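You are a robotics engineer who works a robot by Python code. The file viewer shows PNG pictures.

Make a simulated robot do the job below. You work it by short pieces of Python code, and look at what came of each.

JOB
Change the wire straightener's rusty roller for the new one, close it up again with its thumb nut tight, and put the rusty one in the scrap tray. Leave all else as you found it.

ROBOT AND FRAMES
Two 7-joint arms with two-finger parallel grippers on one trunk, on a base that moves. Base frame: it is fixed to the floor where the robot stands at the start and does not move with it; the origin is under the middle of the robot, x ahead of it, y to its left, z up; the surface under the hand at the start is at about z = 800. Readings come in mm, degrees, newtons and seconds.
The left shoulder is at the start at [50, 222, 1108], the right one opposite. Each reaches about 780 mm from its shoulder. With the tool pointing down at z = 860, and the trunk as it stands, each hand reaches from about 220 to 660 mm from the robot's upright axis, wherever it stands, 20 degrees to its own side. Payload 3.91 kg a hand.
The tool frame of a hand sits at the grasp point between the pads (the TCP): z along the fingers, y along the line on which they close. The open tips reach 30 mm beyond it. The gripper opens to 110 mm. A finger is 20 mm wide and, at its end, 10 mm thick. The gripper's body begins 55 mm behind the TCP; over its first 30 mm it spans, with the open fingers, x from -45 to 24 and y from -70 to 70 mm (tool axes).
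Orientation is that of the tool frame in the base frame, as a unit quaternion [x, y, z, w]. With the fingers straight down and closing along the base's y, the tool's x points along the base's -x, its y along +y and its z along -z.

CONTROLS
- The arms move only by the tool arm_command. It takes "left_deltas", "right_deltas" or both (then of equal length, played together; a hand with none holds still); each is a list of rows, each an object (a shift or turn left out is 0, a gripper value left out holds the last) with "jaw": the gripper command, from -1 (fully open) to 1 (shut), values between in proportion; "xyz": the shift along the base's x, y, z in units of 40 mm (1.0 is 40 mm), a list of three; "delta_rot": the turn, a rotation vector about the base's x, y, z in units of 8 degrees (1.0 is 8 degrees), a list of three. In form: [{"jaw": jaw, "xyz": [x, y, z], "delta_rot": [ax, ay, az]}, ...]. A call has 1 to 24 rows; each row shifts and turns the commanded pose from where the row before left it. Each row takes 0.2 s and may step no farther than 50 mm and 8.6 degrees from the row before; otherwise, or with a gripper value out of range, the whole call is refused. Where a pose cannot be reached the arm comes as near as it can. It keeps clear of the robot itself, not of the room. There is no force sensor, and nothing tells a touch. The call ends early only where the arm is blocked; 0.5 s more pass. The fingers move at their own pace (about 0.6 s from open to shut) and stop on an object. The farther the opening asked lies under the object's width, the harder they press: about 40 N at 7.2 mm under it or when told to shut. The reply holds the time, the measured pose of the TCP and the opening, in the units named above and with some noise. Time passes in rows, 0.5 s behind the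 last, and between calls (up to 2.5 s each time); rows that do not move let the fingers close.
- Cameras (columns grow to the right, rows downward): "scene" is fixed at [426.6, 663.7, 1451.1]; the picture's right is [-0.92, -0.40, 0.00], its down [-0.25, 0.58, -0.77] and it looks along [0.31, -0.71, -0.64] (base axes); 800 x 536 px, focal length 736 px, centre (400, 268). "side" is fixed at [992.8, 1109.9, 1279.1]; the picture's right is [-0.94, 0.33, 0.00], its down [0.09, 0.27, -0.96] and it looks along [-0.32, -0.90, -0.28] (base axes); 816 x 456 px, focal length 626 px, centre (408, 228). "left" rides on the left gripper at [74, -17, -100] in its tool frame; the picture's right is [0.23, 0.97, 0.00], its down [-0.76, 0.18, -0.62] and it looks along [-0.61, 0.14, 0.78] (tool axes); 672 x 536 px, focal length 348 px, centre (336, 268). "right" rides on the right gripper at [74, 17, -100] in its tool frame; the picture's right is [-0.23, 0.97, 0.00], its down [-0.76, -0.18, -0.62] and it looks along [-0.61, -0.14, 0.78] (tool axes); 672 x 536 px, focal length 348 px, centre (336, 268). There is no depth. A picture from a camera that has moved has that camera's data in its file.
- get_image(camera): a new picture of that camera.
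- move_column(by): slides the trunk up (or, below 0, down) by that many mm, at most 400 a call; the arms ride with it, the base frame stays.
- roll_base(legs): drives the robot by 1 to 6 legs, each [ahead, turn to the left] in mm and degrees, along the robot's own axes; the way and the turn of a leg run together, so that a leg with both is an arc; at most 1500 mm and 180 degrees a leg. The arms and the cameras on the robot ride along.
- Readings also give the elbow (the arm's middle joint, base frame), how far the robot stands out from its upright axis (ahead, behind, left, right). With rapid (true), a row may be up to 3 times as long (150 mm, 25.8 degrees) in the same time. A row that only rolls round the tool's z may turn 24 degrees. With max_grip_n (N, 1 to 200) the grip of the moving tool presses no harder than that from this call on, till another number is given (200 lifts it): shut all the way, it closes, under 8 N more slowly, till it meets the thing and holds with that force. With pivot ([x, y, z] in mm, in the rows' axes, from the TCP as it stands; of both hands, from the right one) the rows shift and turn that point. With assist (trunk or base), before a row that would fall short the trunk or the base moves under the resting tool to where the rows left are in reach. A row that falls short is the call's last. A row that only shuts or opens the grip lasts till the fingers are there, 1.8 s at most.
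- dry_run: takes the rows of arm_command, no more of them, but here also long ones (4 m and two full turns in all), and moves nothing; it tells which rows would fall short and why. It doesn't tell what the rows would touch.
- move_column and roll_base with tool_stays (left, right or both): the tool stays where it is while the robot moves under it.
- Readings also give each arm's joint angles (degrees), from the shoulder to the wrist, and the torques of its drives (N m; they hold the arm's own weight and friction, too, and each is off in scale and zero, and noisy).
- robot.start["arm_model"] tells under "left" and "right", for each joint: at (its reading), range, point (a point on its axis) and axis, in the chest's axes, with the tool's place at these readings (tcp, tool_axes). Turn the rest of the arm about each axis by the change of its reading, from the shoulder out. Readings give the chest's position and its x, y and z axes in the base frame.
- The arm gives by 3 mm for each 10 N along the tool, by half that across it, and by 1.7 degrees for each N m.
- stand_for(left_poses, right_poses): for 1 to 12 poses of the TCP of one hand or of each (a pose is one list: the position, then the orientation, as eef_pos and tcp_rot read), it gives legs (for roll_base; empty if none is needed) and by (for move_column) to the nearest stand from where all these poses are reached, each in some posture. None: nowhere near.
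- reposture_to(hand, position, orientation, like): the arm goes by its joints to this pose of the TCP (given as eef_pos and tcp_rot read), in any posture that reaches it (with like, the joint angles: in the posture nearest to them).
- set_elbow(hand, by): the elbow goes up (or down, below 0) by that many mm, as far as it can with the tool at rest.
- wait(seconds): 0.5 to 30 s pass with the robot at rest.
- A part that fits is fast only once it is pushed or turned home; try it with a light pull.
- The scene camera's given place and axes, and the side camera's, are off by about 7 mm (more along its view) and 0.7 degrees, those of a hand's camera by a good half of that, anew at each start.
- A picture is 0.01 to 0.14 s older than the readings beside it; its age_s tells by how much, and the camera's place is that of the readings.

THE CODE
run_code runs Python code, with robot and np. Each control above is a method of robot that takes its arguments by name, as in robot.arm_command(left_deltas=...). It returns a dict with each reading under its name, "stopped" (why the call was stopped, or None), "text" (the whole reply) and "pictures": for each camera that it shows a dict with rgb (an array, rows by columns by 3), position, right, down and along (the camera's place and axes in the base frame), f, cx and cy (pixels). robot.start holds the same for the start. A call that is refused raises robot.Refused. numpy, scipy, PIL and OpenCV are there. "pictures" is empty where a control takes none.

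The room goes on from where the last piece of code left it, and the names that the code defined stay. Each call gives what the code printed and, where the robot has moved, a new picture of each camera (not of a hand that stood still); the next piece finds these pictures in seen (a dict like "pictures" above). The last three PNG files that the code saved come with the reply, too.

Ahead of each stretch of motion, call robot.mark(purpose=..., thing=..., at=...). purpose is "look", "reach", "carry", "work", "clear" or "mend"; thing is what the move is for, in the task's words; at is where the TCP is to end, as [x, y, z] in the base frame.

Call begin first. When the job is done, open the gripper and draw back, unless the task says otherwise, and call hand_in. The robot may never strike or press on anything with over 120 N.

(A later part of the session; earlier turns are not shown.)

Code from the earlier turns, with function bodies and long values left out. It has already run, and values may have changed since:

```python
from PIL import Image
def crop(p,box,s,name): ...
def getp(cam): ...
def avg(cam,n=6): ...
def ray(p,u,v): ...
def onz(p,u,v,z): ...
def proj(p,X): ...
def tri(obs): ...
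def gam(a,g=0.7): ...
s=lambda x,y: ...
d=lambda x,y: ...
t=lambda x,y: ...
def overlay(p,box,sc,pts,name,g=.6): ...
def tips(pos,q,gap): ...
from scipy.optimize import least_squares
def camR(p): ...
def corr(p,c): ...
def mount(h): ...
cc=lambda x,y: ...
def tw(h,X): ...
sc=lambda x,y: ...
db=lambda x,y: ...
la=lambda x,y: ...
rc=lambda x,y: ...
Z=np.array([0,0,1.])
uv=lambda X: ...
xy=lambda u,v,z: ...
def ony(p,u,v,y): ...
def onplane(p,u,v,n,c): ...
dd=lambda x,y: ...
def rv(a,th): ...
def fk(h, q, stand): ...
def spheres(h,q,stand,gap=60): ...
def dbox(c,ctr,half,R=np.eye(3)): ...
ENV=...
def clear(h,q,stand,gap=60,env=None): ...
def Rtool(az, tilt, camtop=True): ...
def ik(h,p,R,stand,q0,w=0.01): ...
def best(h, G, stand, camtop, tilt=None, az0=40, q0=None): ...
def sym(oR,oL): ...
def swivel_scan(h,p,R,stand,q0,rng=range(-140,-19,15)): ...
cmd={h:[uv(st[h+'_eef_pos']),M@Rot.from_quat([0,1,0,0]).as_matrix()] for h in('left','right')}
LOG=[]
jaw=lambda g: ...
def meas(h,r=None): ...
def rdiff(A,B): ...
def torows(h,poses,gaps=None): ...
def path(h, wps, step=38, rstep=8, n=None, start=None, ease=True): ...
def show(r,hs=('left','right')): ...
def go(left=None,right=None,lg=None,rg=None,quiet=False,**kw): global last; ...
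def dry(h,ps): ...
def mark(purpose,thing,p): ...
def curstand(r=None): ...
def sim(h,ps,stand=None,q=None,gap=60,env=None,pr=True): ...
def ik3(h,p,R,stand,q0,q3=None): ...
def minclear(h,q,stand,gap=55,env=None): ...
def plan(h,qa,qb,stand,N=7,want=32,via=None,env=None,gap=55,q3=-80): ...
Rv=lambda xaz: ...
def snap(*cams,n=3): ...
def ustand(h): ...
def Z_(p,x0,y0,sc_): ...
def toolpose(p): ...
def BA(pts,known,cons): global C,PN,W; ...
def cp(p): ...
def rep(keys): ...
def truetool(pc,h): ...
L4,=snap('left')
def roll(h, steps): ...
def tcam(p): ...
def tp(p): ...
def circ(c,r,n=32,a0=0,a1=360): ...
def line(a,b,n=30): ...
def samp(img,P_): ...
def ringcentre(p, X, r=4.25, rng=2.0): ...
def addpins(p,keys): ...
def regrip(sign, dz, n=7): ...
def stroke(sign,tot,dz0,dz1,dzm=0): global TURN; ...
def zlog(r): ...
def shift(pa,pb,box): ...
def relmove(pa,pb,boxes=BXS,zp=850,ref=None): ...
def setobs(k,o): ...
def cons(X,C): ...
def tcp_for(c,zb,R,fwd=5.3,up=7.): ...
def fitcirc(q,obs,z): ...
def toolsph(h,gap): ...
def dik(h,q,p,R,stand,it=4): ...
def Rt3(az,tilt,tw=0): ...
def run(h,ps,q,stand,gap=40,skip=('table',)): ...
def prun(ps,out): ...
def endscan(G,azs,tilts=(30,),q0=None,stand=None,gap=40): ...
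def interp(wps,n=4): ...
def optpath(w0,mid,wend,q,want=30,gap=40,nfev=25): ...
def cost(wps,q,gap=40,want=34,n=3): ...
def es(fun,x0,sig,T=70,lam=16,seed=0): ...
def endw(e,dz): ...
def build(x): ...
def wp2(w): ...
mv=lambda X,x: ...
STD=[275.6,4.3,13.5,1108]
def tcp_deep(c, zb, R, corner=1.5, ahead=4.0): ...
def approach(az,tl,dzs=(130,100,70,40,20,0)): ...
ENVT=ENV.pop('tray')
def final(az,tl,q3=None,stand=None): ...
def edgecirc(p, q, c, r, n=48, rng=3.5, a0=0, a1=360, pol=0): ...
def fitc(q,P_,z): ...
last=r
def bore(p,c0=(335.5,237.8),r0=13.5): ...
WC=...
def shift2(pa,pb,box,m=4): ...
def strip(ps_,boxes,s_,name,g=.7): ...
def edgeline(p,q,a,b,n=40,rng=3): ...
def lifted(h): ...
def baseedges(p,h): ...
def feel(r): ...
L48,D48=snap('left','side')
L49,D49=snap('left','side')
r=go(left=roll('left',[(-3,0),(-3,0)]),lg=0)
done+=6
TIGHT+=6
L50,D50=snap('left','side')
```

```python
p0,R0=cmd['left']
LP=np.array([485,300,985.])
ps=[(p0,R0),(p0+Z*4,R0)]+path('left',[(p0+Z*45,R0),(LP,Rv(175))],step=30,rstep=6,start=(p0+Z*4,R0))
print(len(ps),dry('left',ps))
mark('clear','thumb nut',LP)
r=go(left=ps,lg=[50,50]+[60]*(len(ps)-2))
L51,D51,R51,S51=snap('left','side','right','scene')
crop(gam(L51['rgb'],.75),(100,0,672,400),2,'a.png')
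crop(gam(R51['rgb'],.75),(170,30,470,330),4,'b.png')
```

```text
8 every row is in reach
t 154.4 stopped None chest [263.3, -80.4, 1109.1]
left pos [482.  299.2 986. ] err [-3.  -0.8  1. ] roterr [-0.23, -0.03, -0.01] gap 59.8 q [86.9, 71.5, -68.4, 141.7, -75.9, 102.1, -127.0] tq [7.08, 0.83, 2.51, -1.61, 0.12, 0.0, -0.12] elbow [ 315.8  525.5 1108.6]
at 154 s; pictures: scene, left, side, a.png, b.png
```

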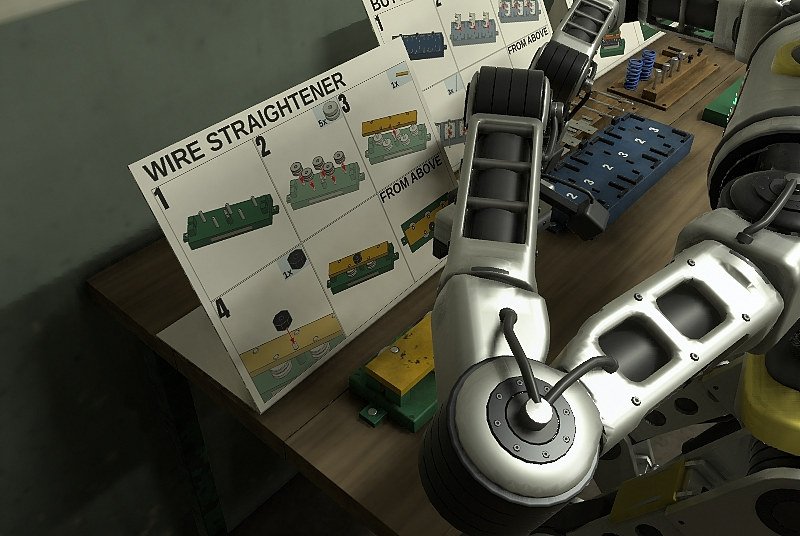

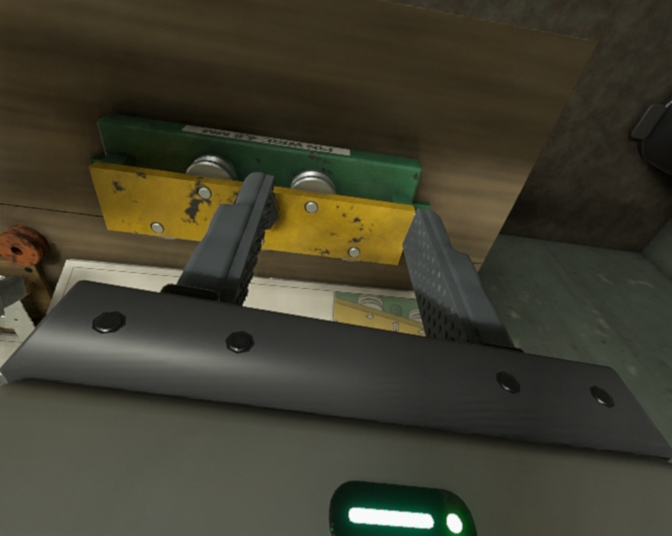

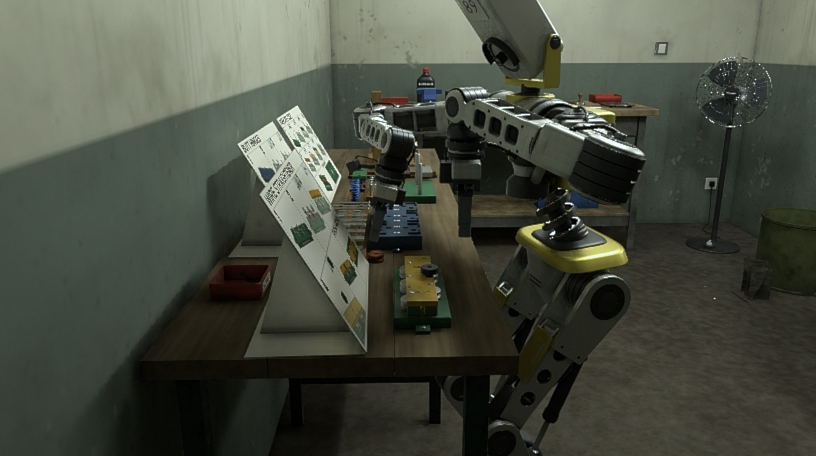

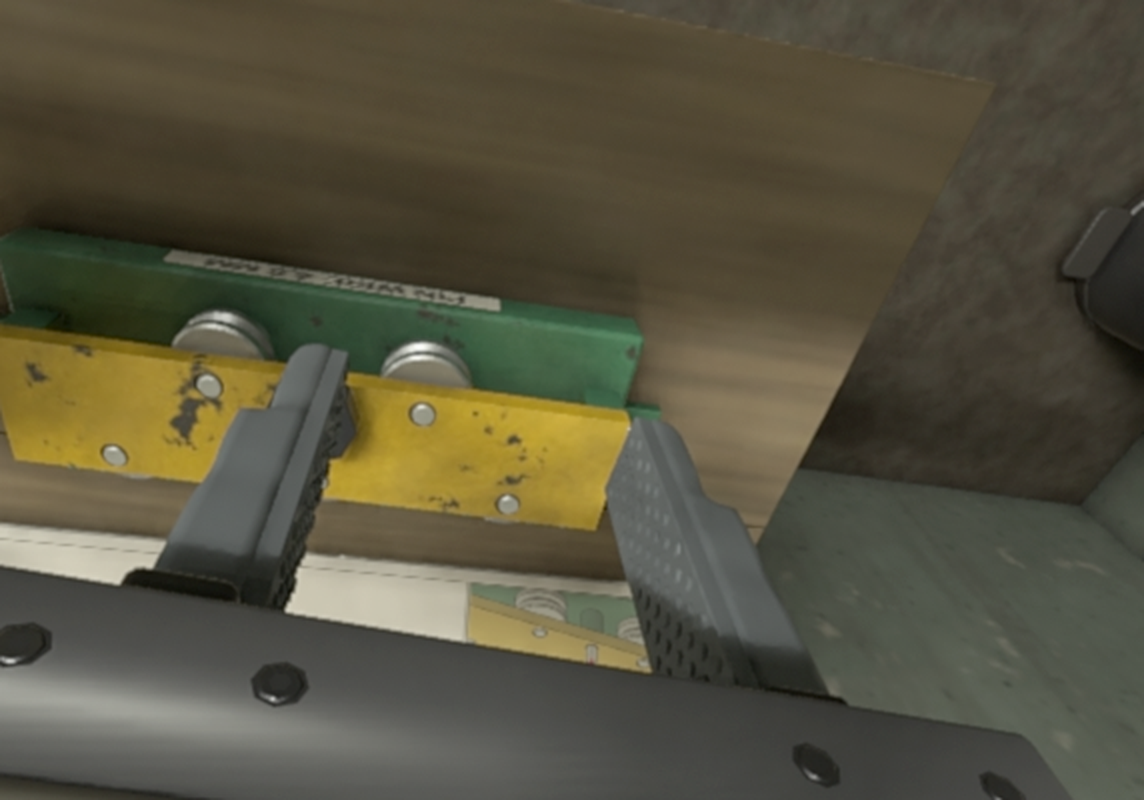

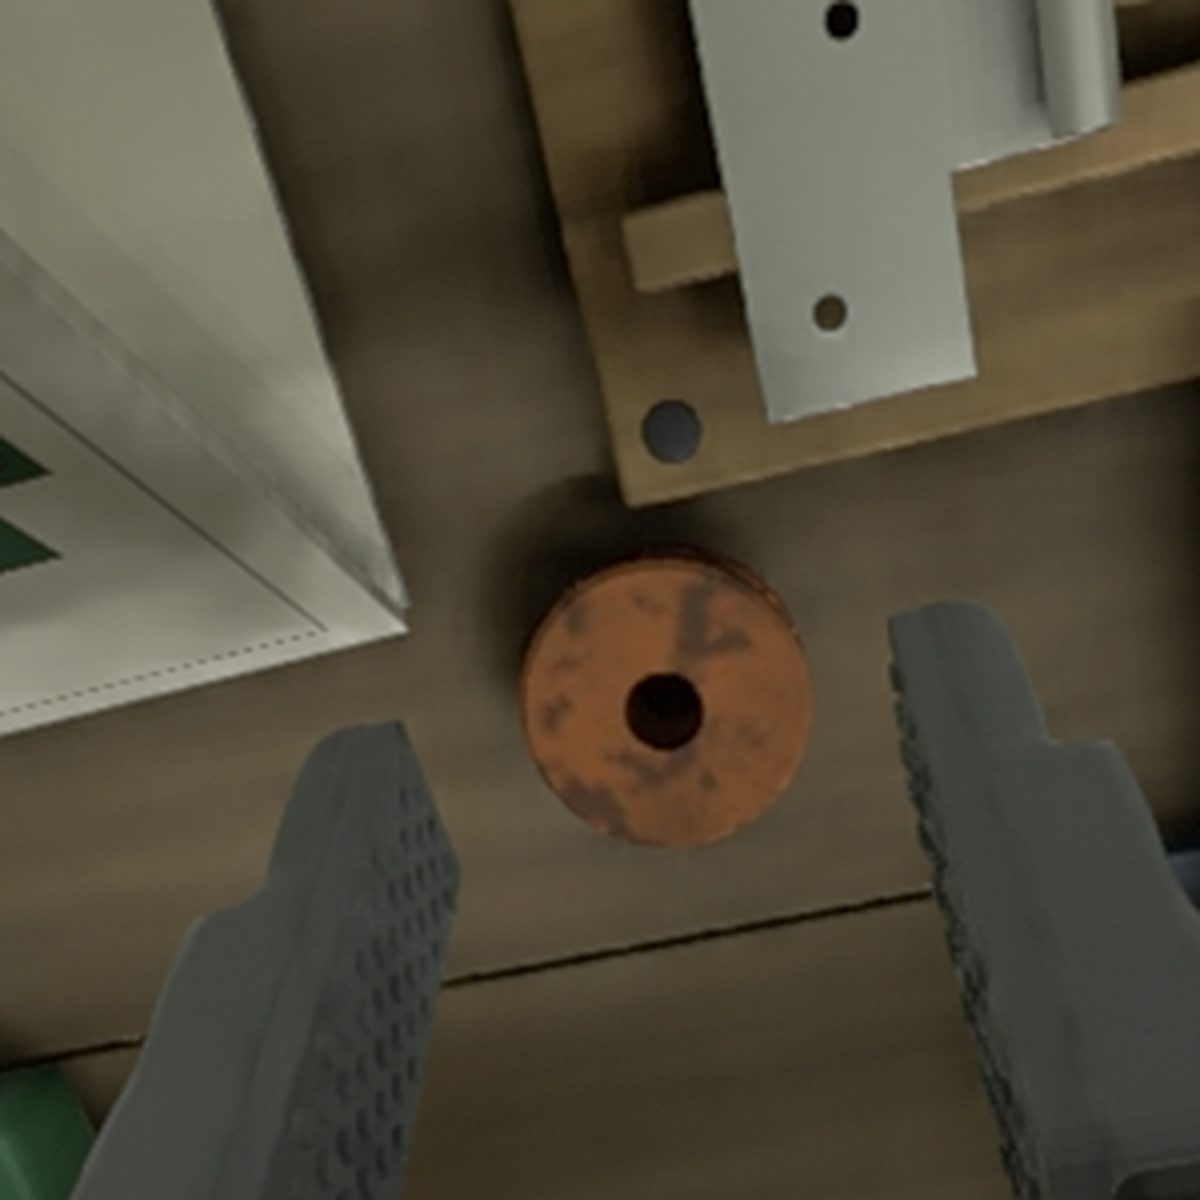

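```python
print(ENV if len(str(ENV))<3000 else type(ENV))
print(meas('right'), last['right_joint angles'], last['right_finger_gap'])
q=tp(R51);print(onz(q,170+665/4,30+712/4,816.5), truetool(cp(R51),'right'))
```

```text
{'sign1': (array([735. , 255.2, 933. ]), array([  2.5, 209.5, 151. ]), array([[ 0.9, -0. ,  0.5],
       [ 0. ,  1. ,  0. ],
       [-0.5,  0. ,  0.9]])), 'sign2': (array([ 876.5, -230. ,  933. ]), array([  2.5, 210. , 151. ]), array([[ 0.9,  0. ,  0.5],
       [ 0. ,  1. ,  0. ],
       [-0.5,  0. ,  0.9]])), 'sup1': (array([800.9, 256.1, 903.7]), array([ 10, 128, 107]), array([[ 1. , -0. , -0.3],
       [ 0. ,  1. , -0. ],
       [ 0.3,  0. ,  1. ]])), 'sup2': (array([ 941.4, -230. ,  903.7]), array([ 10, 127, 107]), array([[ 1. ,  0. , -0.3],
       [ 0. ,  1. ,  0. ],
       [ 0.3,  0. ,  1. ]])), 'wall': (array([1118,    0, 1000]), array([ 100, 2000, 1000]), array([[1., 0., 0.],
       [0., 1., 0.],
       [0., 0., 1.]])), 'hinges': (array([ 665, -250,  825]), array([135, 260,  25]), array([[1., 0., 0.],
       [0., 1., 0.],
       [0., 0., 1.]])), 'table': (array([ 705, -500,  780]), array([296, 968,  21]), array([[1., 0., 0.],
       [0., 1., 0.],
       [0., 0., 1.]])), 'str': (array([559, 245, 825]), array([ 49, 124,  27]), array([[1., 0., 0.],
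       [0., 1., 0.],
       [0., 0., 1.]]))}
(array([645.5,   8. , 885.4]), array([[ 1. , -0. ,  0.3],
       [-0. , -1. , -0. ],
       [ 0.3,  0. , -1. ]])) [84.2, 31.2, -92.7, 124.9, -111.5, 92.9, 107.4] 47.2
[647.5  11.8 816.5] (array([645.3,   8.9, 885.4]), array([[ 1. , -0. ,  0.3],
       [-0. , -1. , -0. ],
       [ 0.3,  0. , -1. ]]))
at 154 s; pictures: none, as the robot has not moved
```

```python
zz=Z_(R51,170,30,4)
q=tp(R51)
f=lambda x,y,z: onz(q,170+x/4-.375,30+y/4-.375,z)
rim=[(524,690),(540,630),(580,583),(660,561),(740,576),(795,635),(811,705),(790,780),(740,830),(680,847),(600,828),(545,770)]
for z in (814,816.5,819):
    P=np.array([f(x,y,z) for x,y in rim]);o=least_squares(lambda c:np.hypot(P[:,0]-c[0],P[:,1]-c[1])-c[2],[648,10,19]);print(z,o.x.round(2),o.fun.round(1),f(665,712,z))
print('sign corner',f(407,632,803),f(410,606,801),f(0,738,803),'rack',f(630,505,810),f(1200,378,810))
print('tips',tp(R51)['position'])
pt,Rt=truetool(cp(R51),'right')
for sx in(-10,10):
    for sy in(-23.6,23.6):
        X=pt+Rt@[sx,sy,30];pp=proj(q,X[None])[0];print(sx,sy,X,(pp-[170,30]+.375)*4)
```

```text
814 [647.6  11.8  19.1] [-0.1  0.2  0.4 -0.3  0.2 -0.1 -0.3 -0.1  0.3  0.3  0.  -0.5] [647.2  12.2 814. ]
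816.5 [648.2  11.5  18.8] [-0.1  0.2  0.4 -0.3  0.2 -0.1 -0.3 -0.1  0.3  0.3  0.  -0.5] [647.8  11.9 816.5]
819 [648.8  11.2  18.5] [-0.1  0.2  0.4 -0.3  0.2 -0.1 -0.3 -0.1  0.3  0.3  0.  -0.5] [648.4  11.6 819. ]
sign corner [662.8  45.7 803. ] [665.9  44.8 801. ] [660.7 108.4 803. ] rack [673.1  11.1 810. ] [672.7 -59.1 810. ]
tips [689.3  -7.8 993.6]
-10 -23.6 [643.4  32.5 853.8] [469.2 874.5]
-10 23.6 [643.3 -14.7 853.9] [904.3 790.9]
10 -23.6 [662.8  32.4 859. ] [406.7 714.8]
10 23.6 [662.7 -14.8 859.1] [879.  615.4]
at 154 s; pictures: none, as the robot has not moved
```

```python
print(ENVT)
print(WC)
q0=np.array(last['right_joint angles'],float)
RUS=np.array([648.1,11.6])
GU=tcp_deep(RUS,800.2,Rtool(8,15),1.3,7);print(GU)
WT=[[*GU,8,15,0],[GU[0]-6,GU[1],880,12,16,0],[630,35,940,45,22,0],[640,55,985,72,26,0],[735,-28,1052,60,26,0],[830,-28,1092,60,26,0],[900,50,1068,66,26,0],[922,82,1025,68,26,0],[923,104,980,72,30,0],[921,131,927,70,32,0],[920,143,873,68,34,0],[920,143,837,68,34,0]]
ps=[wp2(WT[0])]+interp(WT,3);out=run('right',ps,q0,STD,38);prun(ps,out)
```

```text
(array([915. , 179. , 816.5]), array([49.5, 55. , 17. ]), array([[1., 0., 0.],
       [0., 1., 0.],
       [0., 0., 1.]]))
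[[900, 50, 1068, 66, 26, 0], [830, -28, 1092, 60, 26, 0], [735, -28, 1052, 60, 26, 0], [640, 55, 985, 72, 26, 0], [568, 200, 935, 85, 26, 0], [541, 273, 907, 90, 26, 0], [np.float64(540.1707185777931), np.float64(279.05725612375113), np.float64(888.2075970937324), 90, 26, 0]]
[643.   10.9 833.1]
[643.   10.9 833.1] [  79.   32.  -99.  124. -121.   86.  101.] 0.0 {'sign1': 12, 'hinges': -30} elb [ 660. -275. 1055.]
[640.8  10.9 850.7] [  81.   32.  -97.  125. -118.   88.  100.] 0.0 {'sign1': 22, 'hinges': -31} elb [ 661. -275. 1064.]
[638.7  10.9 866.8] [  83.   32.  -96.  127. -116.   89.   99.] 0.0 {'sign1': 31, 'hinges': -17} elb [ 662. -276. 1073.]
[637.   10.9 880. ] [  84.   32.  -94.  128. -114.   89.   98.] 0.0 {'sign1': 37, 'hinges': -14} elb [ 663. -278. 1080.]
[633.7  15.3 903.5] [  87.   33.  -93.  130. -112.   89.   91.] 0.0 {'hinges': 11} elb [ 663. -281. 1094.]
[631.1  25.1 922. ] [  89.   34.  -91.  132. -111.   85.   80.] 0.0 {'hinges': 32} elb [ 662. -286. 1105.]
[630.  35. 940.] [  91.   35.  -89.  132. -108.   81.   67.] 0.0 {} elb [ 660. -293. 1113.]
[631.4  43.1 955.3] [  92.   37.  -87.  131. -105.   77.   53.] 0.0 {} elb [ 657. -301. 1119.]
[635.   51.3 970.2] [  93.   38.  -85.  129. -100.   74.   39.] 0.0 {} elb [ 654. -307. 1122.]
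[640.  55. 985.] [ 94.  39. -84. 126. -96.  73.  31.] 0.0 {} elb [ 653. -309. 1126.]
[ 660.    33.5 1007.9] [ 96.  43. -81. 125. -91.  75.  29.] 0.0 {} elb [ 643. -329. 1135.]
[ 695.5   -6.5 1030.6] [ 98.  50. -79. 122. -87.  78.  24.] 0.0 {} elb [ 625. -361. 1140.]
[ 735.  -28. 1052.] [ 99.  51. -78. 114. -85.  80.  18.] 0.0 {} elb [ 620. -368. 1145.]
[ 765.6  -28.  1068.7] [101.  49. -78. 106. -83.  82.  13.] 0.0 {} elb [ 626. -357. 1151.]
[ 799.6  -28.  1084.8] [102.  45. -78.  96. -82.  83.   7.] 0.0 {} elb [ 634. -342. 1157.]
[ 830.  -28. 1092.] [102.  42. -78.  87. -82.  84.   1.] 0.0 {} elb [ 641. -326. 1160.]
[ 856.7  -12.7 1088.7] [101.  37. -78.  78. -83.  84.  -4.] 0.0 {'sign1': 38} elb [ 652. -301. 1161.]
[ 880.5   19.9 1080. ] [100.  29. -79.  67. -83.  83. -10.] 0.0 {'sign1': 38, 'sign2': 42} elb [ 663. -261. 1160.]
[ 900.   50. 1068.] [ 99.  21. -79.  56. -83.  81. -17.] 0.0 {} elb [ 669. -221. 1158.]
[ 909.6   61.6 1057.2] [ 98.  18. -80.  50. -83.  81. -20.] 0.0 {'sign1': 41, 'sign2': 38} elb [ 671. -204. 1154.]
[ 918.    72.3 1041.4] [ 97.  15. -80.  45. -84.  79. -23.] 0.0 {'sign1': 33, 'sign2': 32, 'wall': 40} elb [ 671. -187. 1147.]
[ 922.   82. 1025.] [ 96.  12. -80.  42. -84.  78. -25.] 0.0 {'sign1': 28, 'sign2': 34, 'wall': 36} elb [ 672. -175. 1140.]
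[ 922.5   89.7 1010.5] [ 94.  12. -80.  42. -84.  76. -27.] 0.0 {'sign1': 26, 'sign2': 34, 'wall': 35} elb [ 672. -171. 1132.]
[922.9  96.8 995.3] [ 92.  12. -80.  42. -83.  73. -29.] 0.0 {'sign1': 23, 'sign2': 33, 'wall': 34} elb [ 673. -171. 1121.]
[923. 104. 980.] [ 90.  11. -79.  42. -83.  71. -30.] 0.0 {'sign1': 21, 'sign2': 37, 'wall': 34} elb [ 673. -169. 1112.]
[922.6 113.6 962.7] [ 88.  10. -80.  42. -84.  68. -30.] 0.0 {'sign1': 27, 'sign2': 43, 'wall': 35} elb [ 672. -165. 1102.]
[921.7 123.3 945.1] [ 86.   9. -80.  41. -85.  65. -29.] 0.0 {'sign1': 33, 'sign2': 37, 'wall': 36} elb [ 671. -159. 1093.]
[921. 131. 927.] [ 85.   8. -81.  41. -86.  63. -28.] 0.0 {'sign1': 19, 'sign2': 35, 'wall': 38} elb [ 670. -154. 1083.]
[920.5 136.5 909.4] [ 83.   8. -81.  41. -86.  60. -27.] 0.0 {'sign1': 11, 'sign2': 33, 'sup1': 39, 'wall': 39} elb [ 668. -152. 1074.]
[920.2 141.1 891.3] [ 81.   7. -81.  40. -87.  57. -27.] 0.0 {'sign1': 8, 'sign2': 30, 'sup1': 31, 'wall': 40} elb [ 667. -149. 1064.]
[920. 143. 873.] [ 79.   7. -81.  39. -87.  55. -28.] 0.0 {'sign1': 12, 'sign2': 27, 'sup1': 25, 'wall': 41} elb [ 665. -146. 1054.]
[920.  143.  861.1] [ 78.   6. -81.  38. -87.  54. -29.] 0.0 {'sign1': 16, 'sign2': 24, 'sup1': 22, 'wall': 41} elb [ 663. -143. 1049.]
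[920.  143.  849.1] [ 77.   5. -81.  36. -87.  53. -30.] 0.0 {'sign1': 18, 'sign2': 21, 'sup1': 19, 'wall': 41} elb [ 661. -140. 1043.]
[920. 143. 837.] [ 76.   4. -81.  34. -87.  52. -32.] 0.0 {'sign1': 21, 'sign2': 19, 'sup1': 16, 'wall': 41} elb [ 659. -136. 1037.]
at 154 s; pictures: none, as the robot has not moved
```

```python
RG=Rtool(8,15);GU=tcp_deep(RUS,800.2,RG,1.3,7)
th=np.linspace(0,2*np.pi,16,endpoint=False)
rw=np.array([[RUS[0]+19*np.cos(a),RUS[1]+19*np.sin(a),z] for a in th for z in (800.2,816.7)])
RT=(rw-GU)@RG;RC=(np.array([*RUS,808.5])-GU)@RG
def fpts(gap):
    P=[]
    for z,t_ in ((30,8),(26,10),(20,10),(12,11),(8,17),(0,18),(-8,18),(-16,19),(-26,20)):
        for x in(-10,10):
            for s in(-1,1):
                for y in(gap/2,gap/2+t_): P.append([x,s*y,z])
    return np.array(P,float)
I3=np.eye(3)
WALLS={'near':(np.array([915,126.5,816.5]),np.array([49,2.2,16.7]),I3),'far':(np.array([915,231,816.5]),np.array([49,2.2,16.7]),I3),'w0':(np.array([868.5,179,816.5]),np.array([2.5,54,16.7]),I3),'w1':(np.array([961.5,179,816.5]),np.array([2.5,54,16.7]),I3)}
def trayclear(p,R,gap=48):
    F=fpts(gap)@R.T+p;Q=RT@R.T+p
    return min(dbox(F,*b).min() for b in WALLS.values()),min(dbox(Q,*b).min() for b in WALLS.values()),F[:,2].min()-803,Q[:,2].min()-803
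for w in WT[-3:]: print(w,np.round(trayclear(*wp2(w)),1),wp2(w)[0]+wp2(w)[1]@RC)
qA=out[15][0];print(ps[15][0],qA)
def endp(u,v,az,ti,tw,h):
    R=Rt3(az,ti,tw);Q=RT@R.T;F=fpts(48)@R.T;c=R@RC
    return [u-c[0],v-c[1],803+h-min(Q[:,2].min(),F[:,2].min()),az,ti,tw]
def bld(x):
    return [WT[5]]+[list(a) for a in x[:-1]]+[endp(x[-1,0],x[-1,1],x[-1,3],x[-1,4],x[-1,5],x[-1,2])]
def cst(x,verbose=False):
    wps=bld(x);ps=interp(wps,3);out=run('right',ps,qA,STD,44);c=0
    for (p,R),(qq,e,dct,J) in zip(ps,out):
        for k,v in dct.items(): c+=(max(30-v.min(),0)/8)**4
        Q=RT@R.T+p
        for k in('sign1','sign2','sup1'): c+=(max(30-dbox(Q,*ENV[k]).min(),0)/8)**4
        c+=e*5+max(0,26-qq[3])**2*.5
        if p[2]<900:
            a,b,_,_=trayclear(p,R);c+=(max(11-a,0)/3)**4+(max(11-b,0)/3)**4
    h=x[-1,2];c+=max(0,3-h)**2*3+(max(h-3,0)/2)**2
    c+=max(0,150-x[-1,1])**2+(x[-1,0]-915)**2*.01
    A=np.array(wps)*[1,1,1,3,3,3];d_=np.diff(A,axis=0);l=np.linalg.norm(d_,axis=1);un=d_/l[:,None]
    return c+l.sum()*.03+3*(1-(un[1:]*un[:-1]).sum(1)).sum()+.01*(np.array(wps)[:,5]**2).sum()
x0=np.array([[900,45,1068,66,26,0],[922,80,1020,68,26,0],[925,110,950,72,32,0],[922,138,880,72,38,0],[920,160,5,75,38,0]],float)
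sig=np.array([[5,5,5,3,2,3]]*4+[[3,3,2,3,2,3]],float)
print(cst(x0));xb,fb=es(cst,x0,sig,T=80);print(fb);print(np.round(bld(xb),1));print(xb[-1])
ps=interp(bld(xb),3);out=run('right',ps,qA,STD,44);prun(ps,out)
for p,R in ps[-4:]: print(np.round(trayclear(p,R),1))
```

```text
[921, 131, 927, 70, 32, 0] [63.1 58.4 93.3 88.6] [925.1 142.3 905. ]
[920, 143, 873, 68, 34, 0] [11.2 11.7 39.5 34.5] [924.8 154.9 851.4]
[920, 143, 837, 68, 34, 0] [-1.8  5.8  3.5 -1.5] [924.8 154.9 815.4]
[ 830.  -28. 1092.] [101.8  42.  -77.9  87.3 -82.2  84.3   1.1]
334.1719055515748
44.71753572564992
[[ 830.   -28.  1092.    60.    26.     0. ]
 [ 915.5   55.  1059.4   72.    30.1   -4.9]
 [ 932.6   86.6 1030.5   71.1   34.8   -4.9]
 [ 930.8  112.2  968.2   70.    32.5   -0. ]
 [ 924.7  111.7  952.    68.7   31.9    3.4]
 [ 911.5  165.5  846.6   78.3   39.5   20.2]]
[914.1 180.2   7.5  78.3  39.5  20.2]
[ 864.8   -0.6 1087.2] [100.  34. -78.  73. -81.  84. -14.] 0.0 {'sign1': 31, 'sign2': 42} elb [ 657. -287. 1159.]
[ 893.3   27.1 1075.1] [ 99.  26. -78.  61. -81.  82. -25.] 0.0 {'sign1': 43, 'sign2': 38} elb [ 667. -249. 1154.]
[ 915.5   55.  1059.4] [ 97.  20. -77.  50. -81.  79. -33.] 0.0 {'sign2': 38, 'wall': 41} elb [ 672. -213. 1147.]
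[ 923.1   66.1 1051.7] [ 96.  18. -77.  47. -81.  77. -34.] 0.0 {'sign1': 40, 'sign2': 30, 'wall': 34} elb [ 672. -202. 1142.]
[ 929.7   77.3 1041.7] [ 94.  16. -76.  45. -81.  74. -35.] 0.0 {'sign1': 37, 'sign2': 27, 'wall': 28} elb [ 673. -194. 1135.]
[ 932.6   86.6 1030.5] [ 93.  15. -76.  44. -81.  72. -35.] 0.0 {'sign1': 35, 'sign2': 31, 'wall': 26} elb [ 673. -189. 1129.]
[ 932.4   98.2 1011.3] [ 92.  13. -77.  42. -82.  70. -34.] 0.0 {'sign1': 32, 'sign2': 31, 'wall': 26} elb [ 673. -179. 1121.]
[931.9 108.1 989.2] [ 90.  11. -78.  41. -83.  68. -32.] 0.0 {'sign1': 27, 'sign2': 36, 'wall': 27} elb [ 673. -169. 1112.]
[930.8 112.2 968.2] [ 88.  10. -79.  40. -84.  67. -30.] 0.0 {'sign1': 31, 'sign2': 39, 'wall': 28} elb [ 672. -165. 1103.]
[929.3 112.1 962.7] [ 88.  11. -80.  42. -84.  66. -28.] 0.0 {'sign1': 32, 'sign2': 38, 'wall': 30} elb [ 672. -167. 1101.]
[926.7 111.8 957.3] [ 87.  12. -80.  43. -85.  66. -24.] 0.0 {'sign1': 32, 'sign2': 37, 'wall': 33} elb [ 673. -171. 1098.]
[924.7 111.7 952. ] [ 87.  12. -81.  45. -85.  65. -22.] 0.0 {'sign1': 32, 'sign2': 36, 'wall': 35} elb [ 673. -174. 1096.]
[918.  118.  916.8] [ 83.  13. -82.  47. -86.  61. -16.] 0.0 {'sign1': 24, 'sign2': 26, 'sup1': 45, 'wall': 43} elb [ 672. -176. 1077.]
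[913.3 136.2 881.7] [ 79.  10. -81.  43. -85.  56. -16.] 0.0 {'sign1': 19, 'sign2': 19, 'sup1': 28, 'wall': 45} elb [ 667. -162. 1056.]
[911.5 165.5 846.6] [ 75.   1. -76.  27. -79.  54. -31.] 0.0 {'sign1': 19, 'sign2': 21, 'sup1': 18, 'wall': 42} elb [ 653. -117. 1036.]
[ 88.6  84.7 117.3 113.6]
[51.8 48.9 80.3 78.2]
[13.5 13.9 43.7 42.9]
[ 7.4 24.2  7.5  7.7]
at 154 s; pictures: none, as the robot has not moved
```

```python
GC=GU+[0.9,-1.5,1.5];print(GC)
mark('mend','rusty roller',GC)
ps=path('right',[(GC+Z*24,RG),(GC,RG)],step=12,rstep=4)
print(len(ps),dry('right',ps))
r=go(right=ps,rg=46)
R52,D52=snap('right','side')
q=tp(R52);pt,Rt=truetool(cp(R52),'right');print(pt)
crop(gam(R52['rgb'],.75),(190,70,490,370),4,'b.png')
```

```text
[643.9   9.4 834.6]
6 every row is in reach
t 156.0 stopped None chest [263.3, -80.5, 1109.1]
right pos [644.3   9.1 833.2] err [ 0.3 -0.3 -1.4] roterr [-0.29, 0.06, -0.27] gap 45.9 q [78.6, 31.9, -98.3, 123.3, -120.8, 86.3, 100.1] tq [10.42, -0.76, 5.35, 0.59, -0.32, -0.01, 0.12] elbow [ 660.6 -276.6 1052.6]
[644.2   9.  832.1]
at 156 s; pictures: scene, right, side, b.png
```

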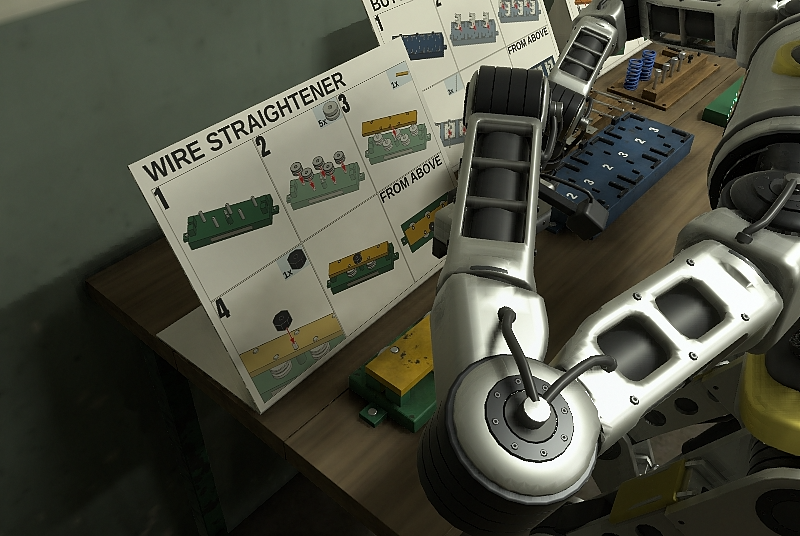

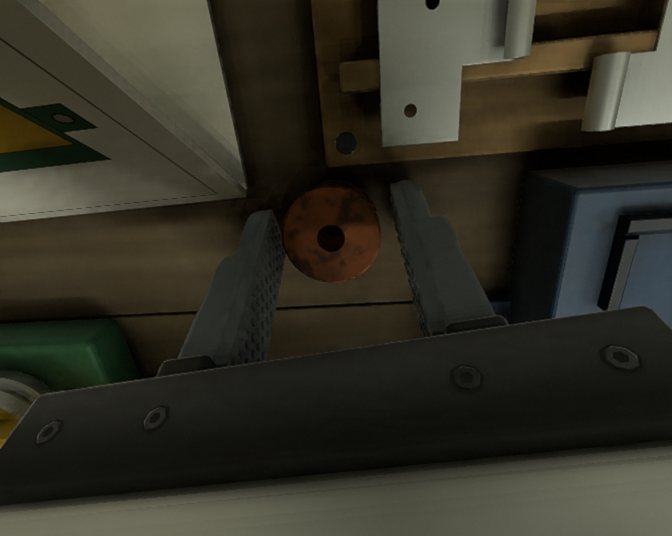

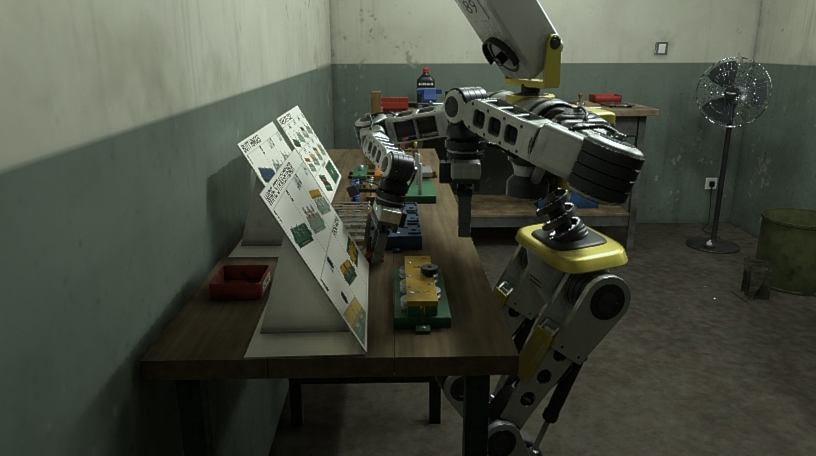

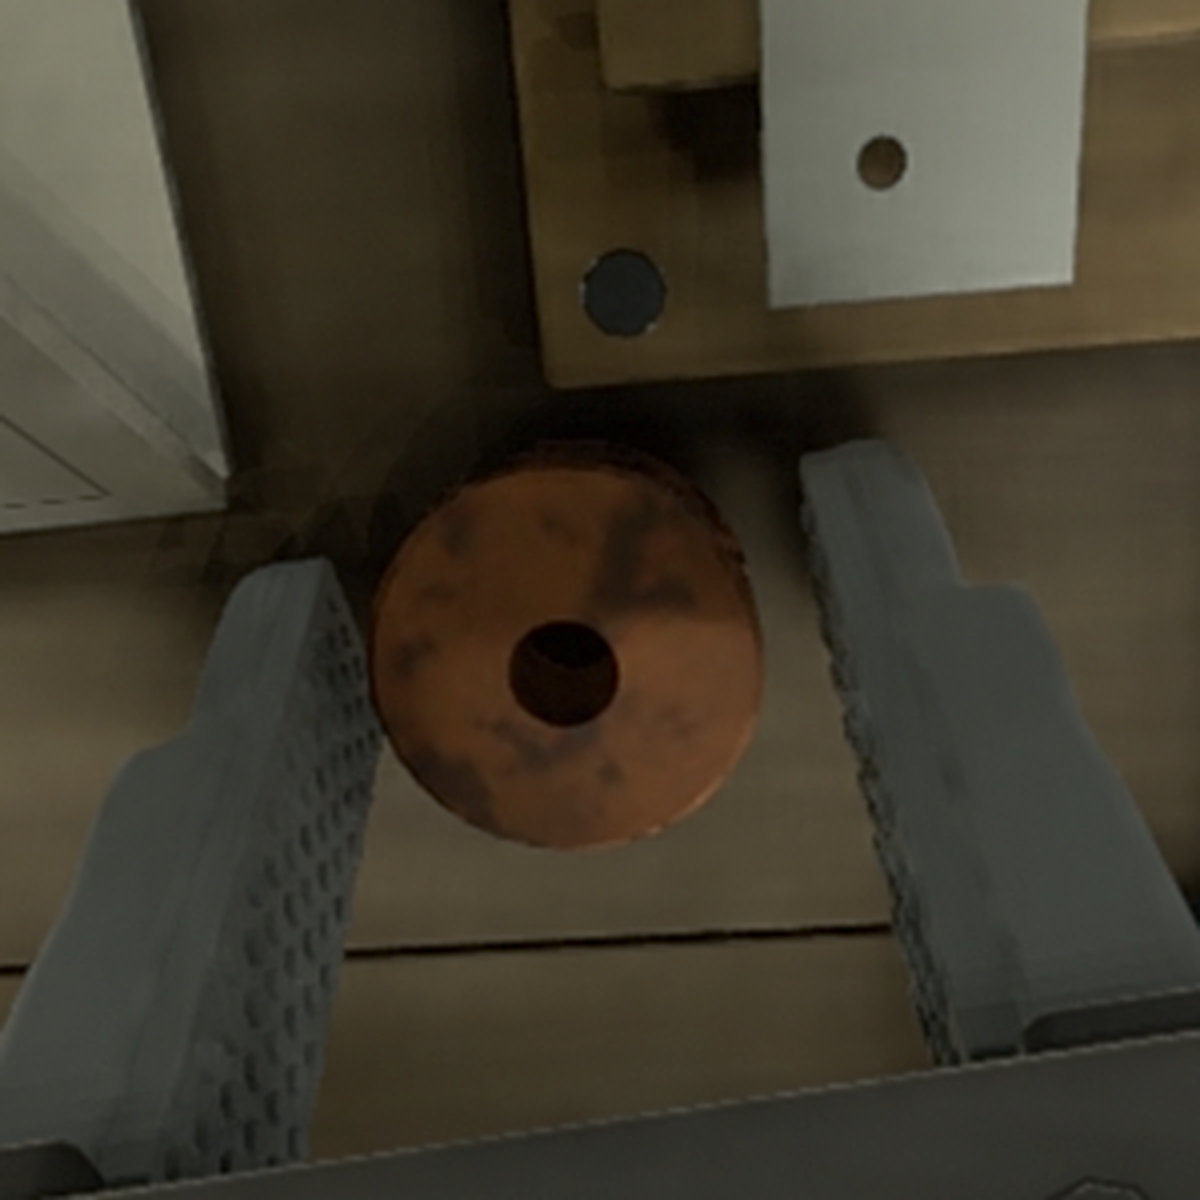

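```python
q=tp(R52);pt,Rt=truetool(cp(R52),'right')
f=lambda x,y,z: onz(q,190+x/4-.375,70+y/4-.375,z)
rim=[(371,640),(400,560),(450,497),(560,461),(660,485),(735,565),(763,660),(745,745),(690,815),(580,849),(480,825),(400,750)]
for z in (811,813,815,817,819):
    P=np.array([f(x,y,z) for x,y in rim]);o=least_squares(lambda c:np.hypot(P[:,0]-c[0],P[:,1]-c[1])-c[2],[648,10,19]);h=f(564,673,z);print(z,o.x.round(2),h,'tool',((h-pt)@Rt).round(1),'bottom',((h-Z*16.5-pt)@Rt).round(1))
# two-view height of hole, rack screw, sign corner
qa=tp(R51)
def tri2(a,b):
    o=least_squares(lambda X:np.r_[proj(qa,X[None])[0]-(np.array(a)/4-.375+[170,30]),proj(q,X[None])[0]-(np.array(b)/4-.375+[190,70])],[650,10,810]);return o.x.round(1),o.fun.round(1)
for n_,a,b in(('hole',(665,712),(564,673)),('screw',(671,431),(624,293)),('leaf',(830,313),(882,163)),('sign',(407,632),(226,508))): print(n_,*tri2(a,b))
print([np.round(r_['right_joint torques'],1) for r_ in LOG[-3:]])
```

```text
811 [646.8  11.2  19.5] [646.2  11.6 811. ] tool [-3.2 -2.4 21. ] bottom [-7.4 -2.5 36.9]
813 [647.5  11.   19.2] [646.9  11.4 813. ] tool [-2.  -2.1 19.2] bottom [-6.3 -2.2 35.2]
815 [648.1  10.8  18.9] [647.6  11.2 815. ] tool [-0.9 -1.8 17.5] bottom [-5.2 -1.9 33.4]
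817 [648.8  10.6  18.6] [648.3  11.  817. ] tool [ 0.2 -1.5 15.7] bottom [-4.  -1.6 31.6]
819 [649.5  10.4  18.3] [649.   10.8 819. ] tool [ 1.4 -1.2 13.9] bottom [-2.9 -1.3 29.9]
hole [647.3  11.6 814.1] [ 1.1 -0.3 -0.8  0.1]
screw [681.6   2.9 823.4] [ 0.7 -1.  -0.6  0.6]
leaf [689.4 -16.1 833.6] [-0.  -0.2 -0.   0.1]
sign [660.9  49.  790.4] [ 0.5  0.3 -0.3 -0.2]
[array([10.8, -0.6,  5.5,  0. , -0.3,  0. ,  0.1]), array([11.2, -0.9,  5.7,  0.2, -0.2,  0.1,  0.1]), array([10.4, -0.8,  5.4,  0.6, -0.3, -0. ,  0.1])]
at 156 s; pictures: none, as the robot has not moved
```

```python
G2=GC+[-1.2,1.4,-1.2]
r=go(right=[(G2,RG),(G2,RG)],rg=[46,0])
R53,=snap('right')
if 34<r['right_finger_gap']<39:
    mark('carry','rusty roller',[911.5,165.5,846.6])
    ps=path('right',[wp2([G2[0]-5,G2[1],880,12,16,0])],step=14,rstep=4)
    r=go(right=ps,rg=0)
R54,D54=snap('right','side')
strip([R53,R54],[(250,150,420,320)],600,'b.png',g=.6)
print(shift(R53,R54,(305,205,360,265)))
```

```text
t 156.9 stopped None chest [263.3, -80.5, 1109.1]
right pos [643.1  10.5 832.2] err [ 0.3 -0.3 -1.2] roterr [-0.18, 0.08, -0.25] gap 36.1 q [78.5, 31.6, -98.3, 123.3, -120.9, 86.3, 100.3] tq [10.55, -0.42, 5.37, 0.85, -0.28, -0.05, 0.07] elbow [ 657.2 -275.3 1052.8]
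t 158.2 stopped None chest [263.4, -80.7, 1105.7]
right pos [637.9  11.  877.7] err [ 0.2  0.3 -2.3] roterr [-0.12, 0.2, -0.2] gap 36.1 q [84.8, 32.4, -94.6, 127.5, -113.5, 89.0, 97.8] tq [10.78, -0.76, 5.84, -0.2, -0.32, 0.08, 0.02] elbow [ 661.  -276.5 1078.4]
[1.4 7.6 0.5]
at 158 s; pictures: scene, right, side, b.png
```

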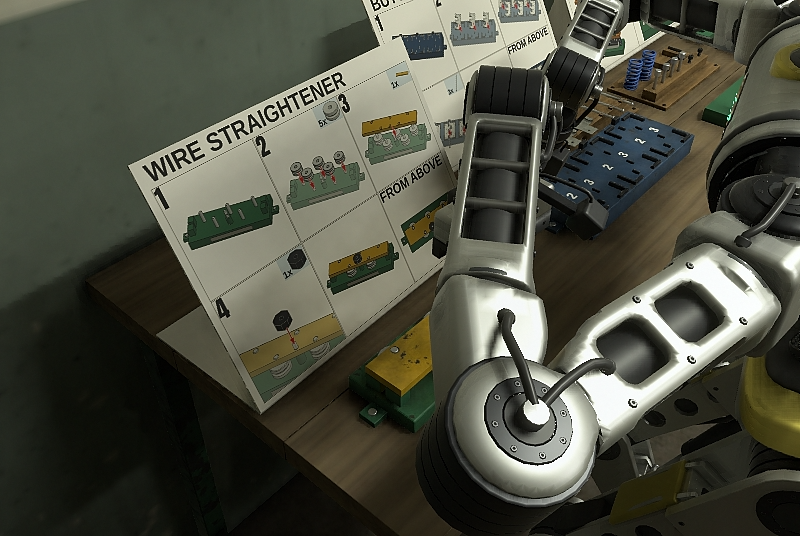

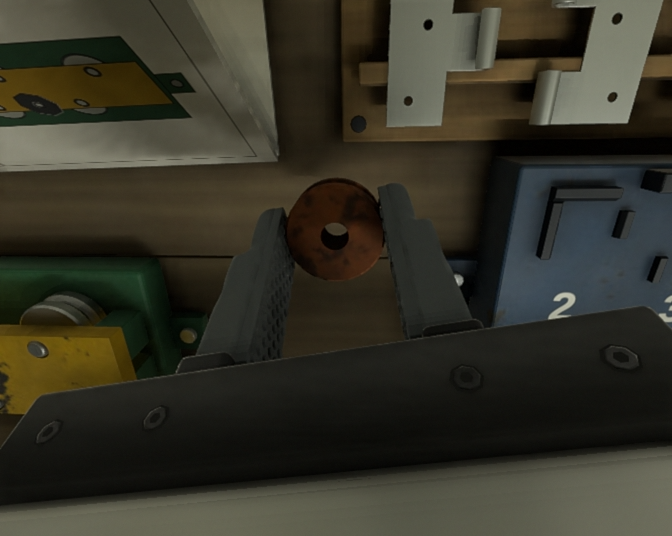

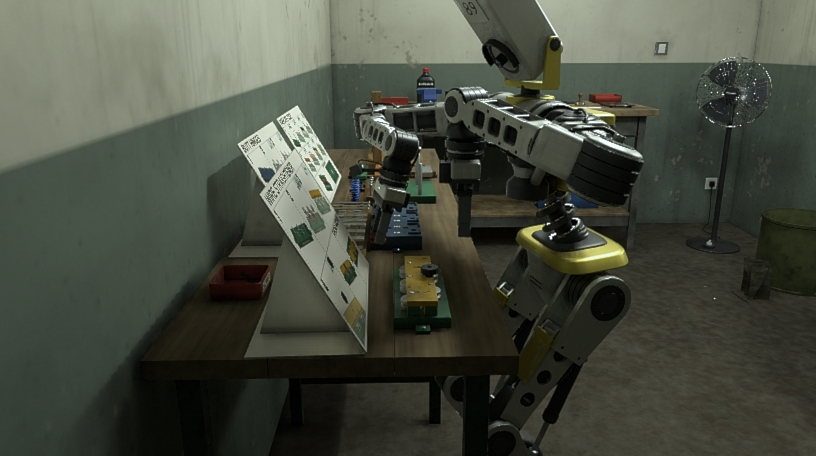

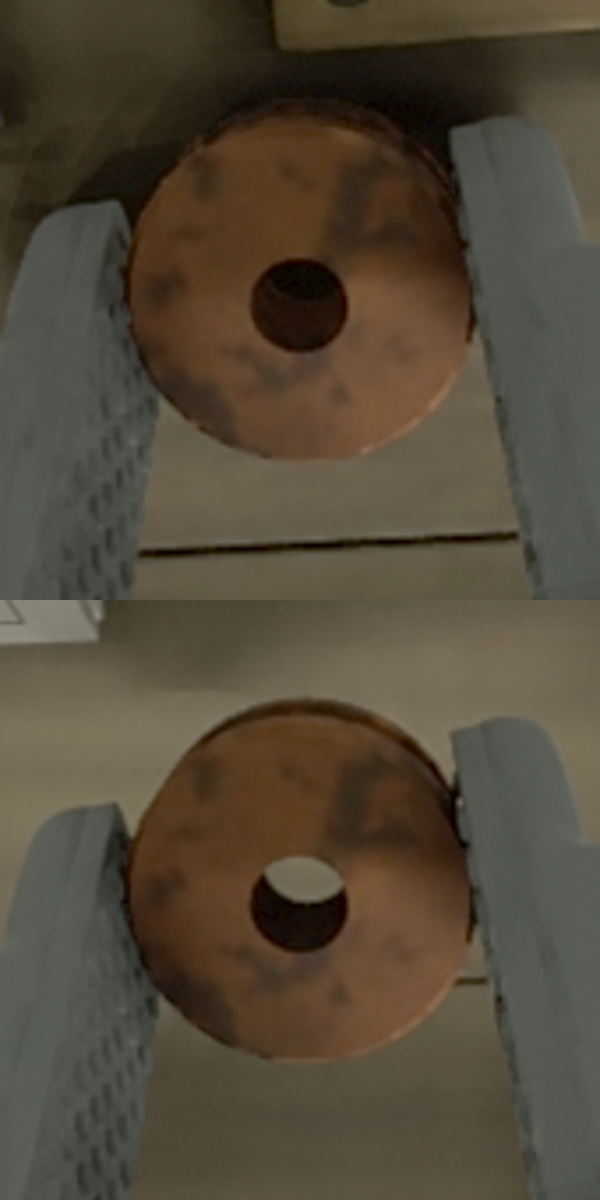

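```python
print([(round(r_['time']),r_['right_finger_gap']) for r_ in LOG if 30<r_['right_finger_gap']<40][::3])
q0=np.array(last['right_joint angles'],float)
W0=[*cmd['right'][0],12,16,0]
def bld1(x): return [W0]+[list(a) for a in x]+[WT[5]]
def cst1(x):
    wps=bld1(x);ps=interp(wps,4);out=run('right',ps,q0,STD,38);c=0
    for (p,R),(qq,e,dct,J) in zip(ps,out):
        for k,v in dct.items():
            if k in('hinges','str'): continue
            c+=(max(45-v.min(),0)/10)**4
        Q=RT@R.T+p
        for k in('sign1','sign2'): c+=(max(50-dbox(Q,*ENV[k]).min(),0)/10)**4
        c+=e*5+max(0,qq[3]-136)**2
    A=np.array(wps+[[915,55,1059,72,30,0]])*[1,1,1,3,3,3];d_=np.diff(A,axis=0);l=np.linalg.norm(d_,axis=1);un=d_/l[:,None]
    return c+l.sum()*.03+3*(1-(un[1:]*un[:-1]).sum(1)).sum()+.01*(np.array(wps)[:,5]**2).sum()
x0=np.array([[645,0,950,30,20,0],[690,-20,1020,48,24,0],[755,-35,1070,56,26,0]],float)
x1,f1=es(cst1,x0,np.array([[6,6,6,3,2,1]]*3,float),T=40);print(cst1(x0),f1);print(np.round(bld1(x1),1))
ps=interp(bld1(x1),4);out=run('right',ps,q0,STD,38);prun(ps,out)
qA=out[-1][0]
x0=np.array([[905,42,1066,70,29,-3],[932,92,1020,71,33,-4],[925,112,950,69,32,3],[913,136,882,73,36,12],[914,178,6,78,39.5,20]],float)
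xb,fb=es(cst,x0,sig*.7,T=70,seed=1);print(cst(x0),fb);print(np.round(bld(xb),1));print(xb[-1])
ps=interp(bld(xb),3);out=run('right',ps,qA,STD,44);prun(ps,out)
for p,R in ps[-4:]: print(np.round(trayclear(p,R),1))
```

```text
[(66, 37.2), (76, 36.3), (88, 36.3), (158, 36.1)]
17.096685997081845 15.409472429131508
[[ 637.7   10.8  880.    12.    16.     0. ]
 [ 685.6  -29.8  973.1   28.5   19.     0.1]
 [ 720.4  -37.6 1012.8   37.4   20.9    0.1]
 [ 786.6  -40.9 1071.8   51.7   24.     0.3]
 [ 830.   -28.  1092.    60.    26.     0. ]]
[647.   -2.6 904.7] [  88.   37.  -93.  130. -111.   88.   91.] 0.0 {'hinges': 11} elb [ 657. -299. 1097.]
[658.3 -13.9 928.4] [  91.   41.  -90.  130. -107.   88.   83.] 0.0 {'hinges': 35} elb [ 650. -319. 1111.]
[671.3 -23.1 951.2] [  93.   44.  -88.  129. -103.   87.   75.] 0.0 {} elb [ 642. -335. 1121.]
[685.6 -29.8 973.1] [  95.   47.  -86.  128. -100.   86.   66.] 0.0 {} elb [ 635. -347. 1129.]
[693.3 -32.4 983.4] [ 96.  48. -85. 126. -98.  86.  62.] 0.0 {} elb [ 632. -352. 1133.]
[701.9 -34.6 993.5] [ 97.  49. -84. 125. -97.  86.  57.] 0.0 {} elb [ 629. -356. 1135.]
[ 711.1  -36.4 1003.2] [ 97.  49. -83. 123. -95.  85.  52.] 0.0 {} elb [ 627. -359. 1138.]
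[ 720.4  -37.6 1012.8] [ 98.  50. -82. 121. -94.  85.  48.] 0.0 {} elb [ 626. -360. 1140.]
[ 736.   -38.9 1028.7] [ 99.  50. -81. 117. -92.  85.  40.] 0.0 {} elb [ 625. -361. 1143.]
[ 752.2  -40.  1044.6] [100.  49. -80. 112. -89.  85.  33.] 0.0 {} elb [ 625. -360. 1147.]
[ 769.   -40.7 1059.4] [100.  49. -79. 107. -87.  85.  26.] 0.0 {} elb [ 626. -357. 1150.]
[ 786.6  -40.9 1071.8] [101.  48. -78. 102. -86.  85.  18.] 0.0 {} elb [ 629. -352. 1152.]
[ 796.9  -39.7 1077.7] [101.  47. -77.  99. -85.  85.  14.] 0.0 {} elb [ 631. -348. 1153.]
[ 807.6  -36.7 1083. ] [101.  45. -77.  95. -84.  85.  10.] 0.0 {} elb [ 635. -341. 1154.]
[ 818.7  -32.6 1087.8] [101.  44. -77.  91. -84.  85.   6.] 0.0 {} elb [ 638. -334. 1155.]
[ 830.  -28. 1092.] [101.  42. -76.  87. -83.  85.   1.] 0.0 {} elb [ 642. -325. 1156.]
109.4545764947527 53.8221467821788
[[ 830.   -28.  1092.    60.    26.     0. ]
 [ 909.7   52.4 1064.2   68.1   37.     1.3]
 [ 926.6   97.7 1026.6   72.6   35.3    1.2]
 [ 931.1  112.4  970.1   70.8   31.5    0.5]
 [ 918.7  140.7  898.3   70.8   38.3   12.3]
 [ 911.6  170.   847.    75.9   41.5   25.9]]
[914.8 185.4   6.3  75.9  41.5  25.9]
[ 863.7   -2.4 1087.9] [ 98.  38. -75.  79. -84.  79.  -5.] 0.0 {'sign1': 31, 'sign2': 42} elb [ 652. -305. 1147.]
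[ 890.6   24.5 1077.7] [ 96.  33. -74.  71. -84.  74. -12.] 0.0 {'sign1': 42, 'sign2': 36} elb [ 662. -280. 1139.]
[ 909.7   52.4 1064.2] [ 94.  26. -74.  62. -83.  72. -18.] 0.0 {'sign1': 42, 'sign2': 31} elb [ 670. -247. 1133.]
[ 917.    68.8 1054.6] [ 93.  22. -74.  56. -83.  72. -22.] 0.0 {'sign1': 35, 'sign2': 28, 'wall': 44} elb [ 672. -226. 1131.]
[ 922.9   85.7 1041.5] [ 93.  18. -75.  49. -82.  72. -27.] 0.0 {'sign1': 32, 'sign2': 35, 'wall': 36} elb [ 674. -202. 1128.]
[ 926.6   97.7 1026.6] [ 92.  14. -75.  44. -82.  71. -29.] 0.0 {'sign1': 30, 'sign2': 38, 'wall': 31} elb [ 674. -185. 1124.]
[ 928.8  103.5 1009.3] [ 91.  12. -76.  42. -83.  71. -30.] 0.0 {'sign1': 30, 'sign2': 36, 'wall': 29} elb [ 673. -175. 1118.]
[930.5 107.7 989.3] [ 90.  10. -77.  40. -84.  70. -30.] 0.0 {'sign1': 27, 'sign2': 38, 'wall': 28} elb [ 672. -165. 1112.]
[931.1 112.4 970.1] [ 88.   9. -78.  38. -85.  69. -31.] 0.0 {'sign1': 31, 'sign2': 40, 'wall': 27} elb [ 671. -158. 1104.]
[928.6 121.  944.9] [ 86.   9. -78.  40. -85.  65. -28.] 0.0 {'sign1': 38, 'sign2': 29, 'wall': 30} elb [ 671. -159. 1089.]
[923.4 130.5 920.9] [ 82.  10. -78.  43. -86.  60. -23.] 0.0 {'sign1': 24, 'sign2': 23, 'wall': 37} elb [ 670. -165. 1072.]
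[918.7 140.7 898.3] [ 79.  11. -78.  45. -86.  55. -18.] 0.0 {'sign1': 19, 'sign2': 20, 'sup1': 34, 'wall': 44} elb [ 668. -166. 1056.]
[916.  149.8 880.3] [ 77.   9. -78.  43. -86.  52. -16.] 0.0 {'sign1': 19, 'sign2': 19, 'sup1': 28, 'wall': 44} elb [ 665. -159. 1045.]
[913.7 159.7 863.1] [ 75.   6. -77.  38. -84.  51. -17.] 0.0 {'sign1': 21, 'sign2': 19, 'sup1': 23, 'wall': 42} elb [ 661. -146. 1036.]
[911.6 170.  847. ] [ 74.   2. -75.  31. -82.  51. -20.] 0.0 {'sign1': 19, 'sign2': 22, 'sup1': 20, 'wall': 38} elb [ 654. -126. 1029.]
[32.2 31.8 61.5 59.5]
[19.3 24.5 42.2 41.5]
[10.  22.5 23.8 24.3]
[ 7.8 22.8  6.3  8. ]
at 158 s; pictures: none, as the robot has not moved
```

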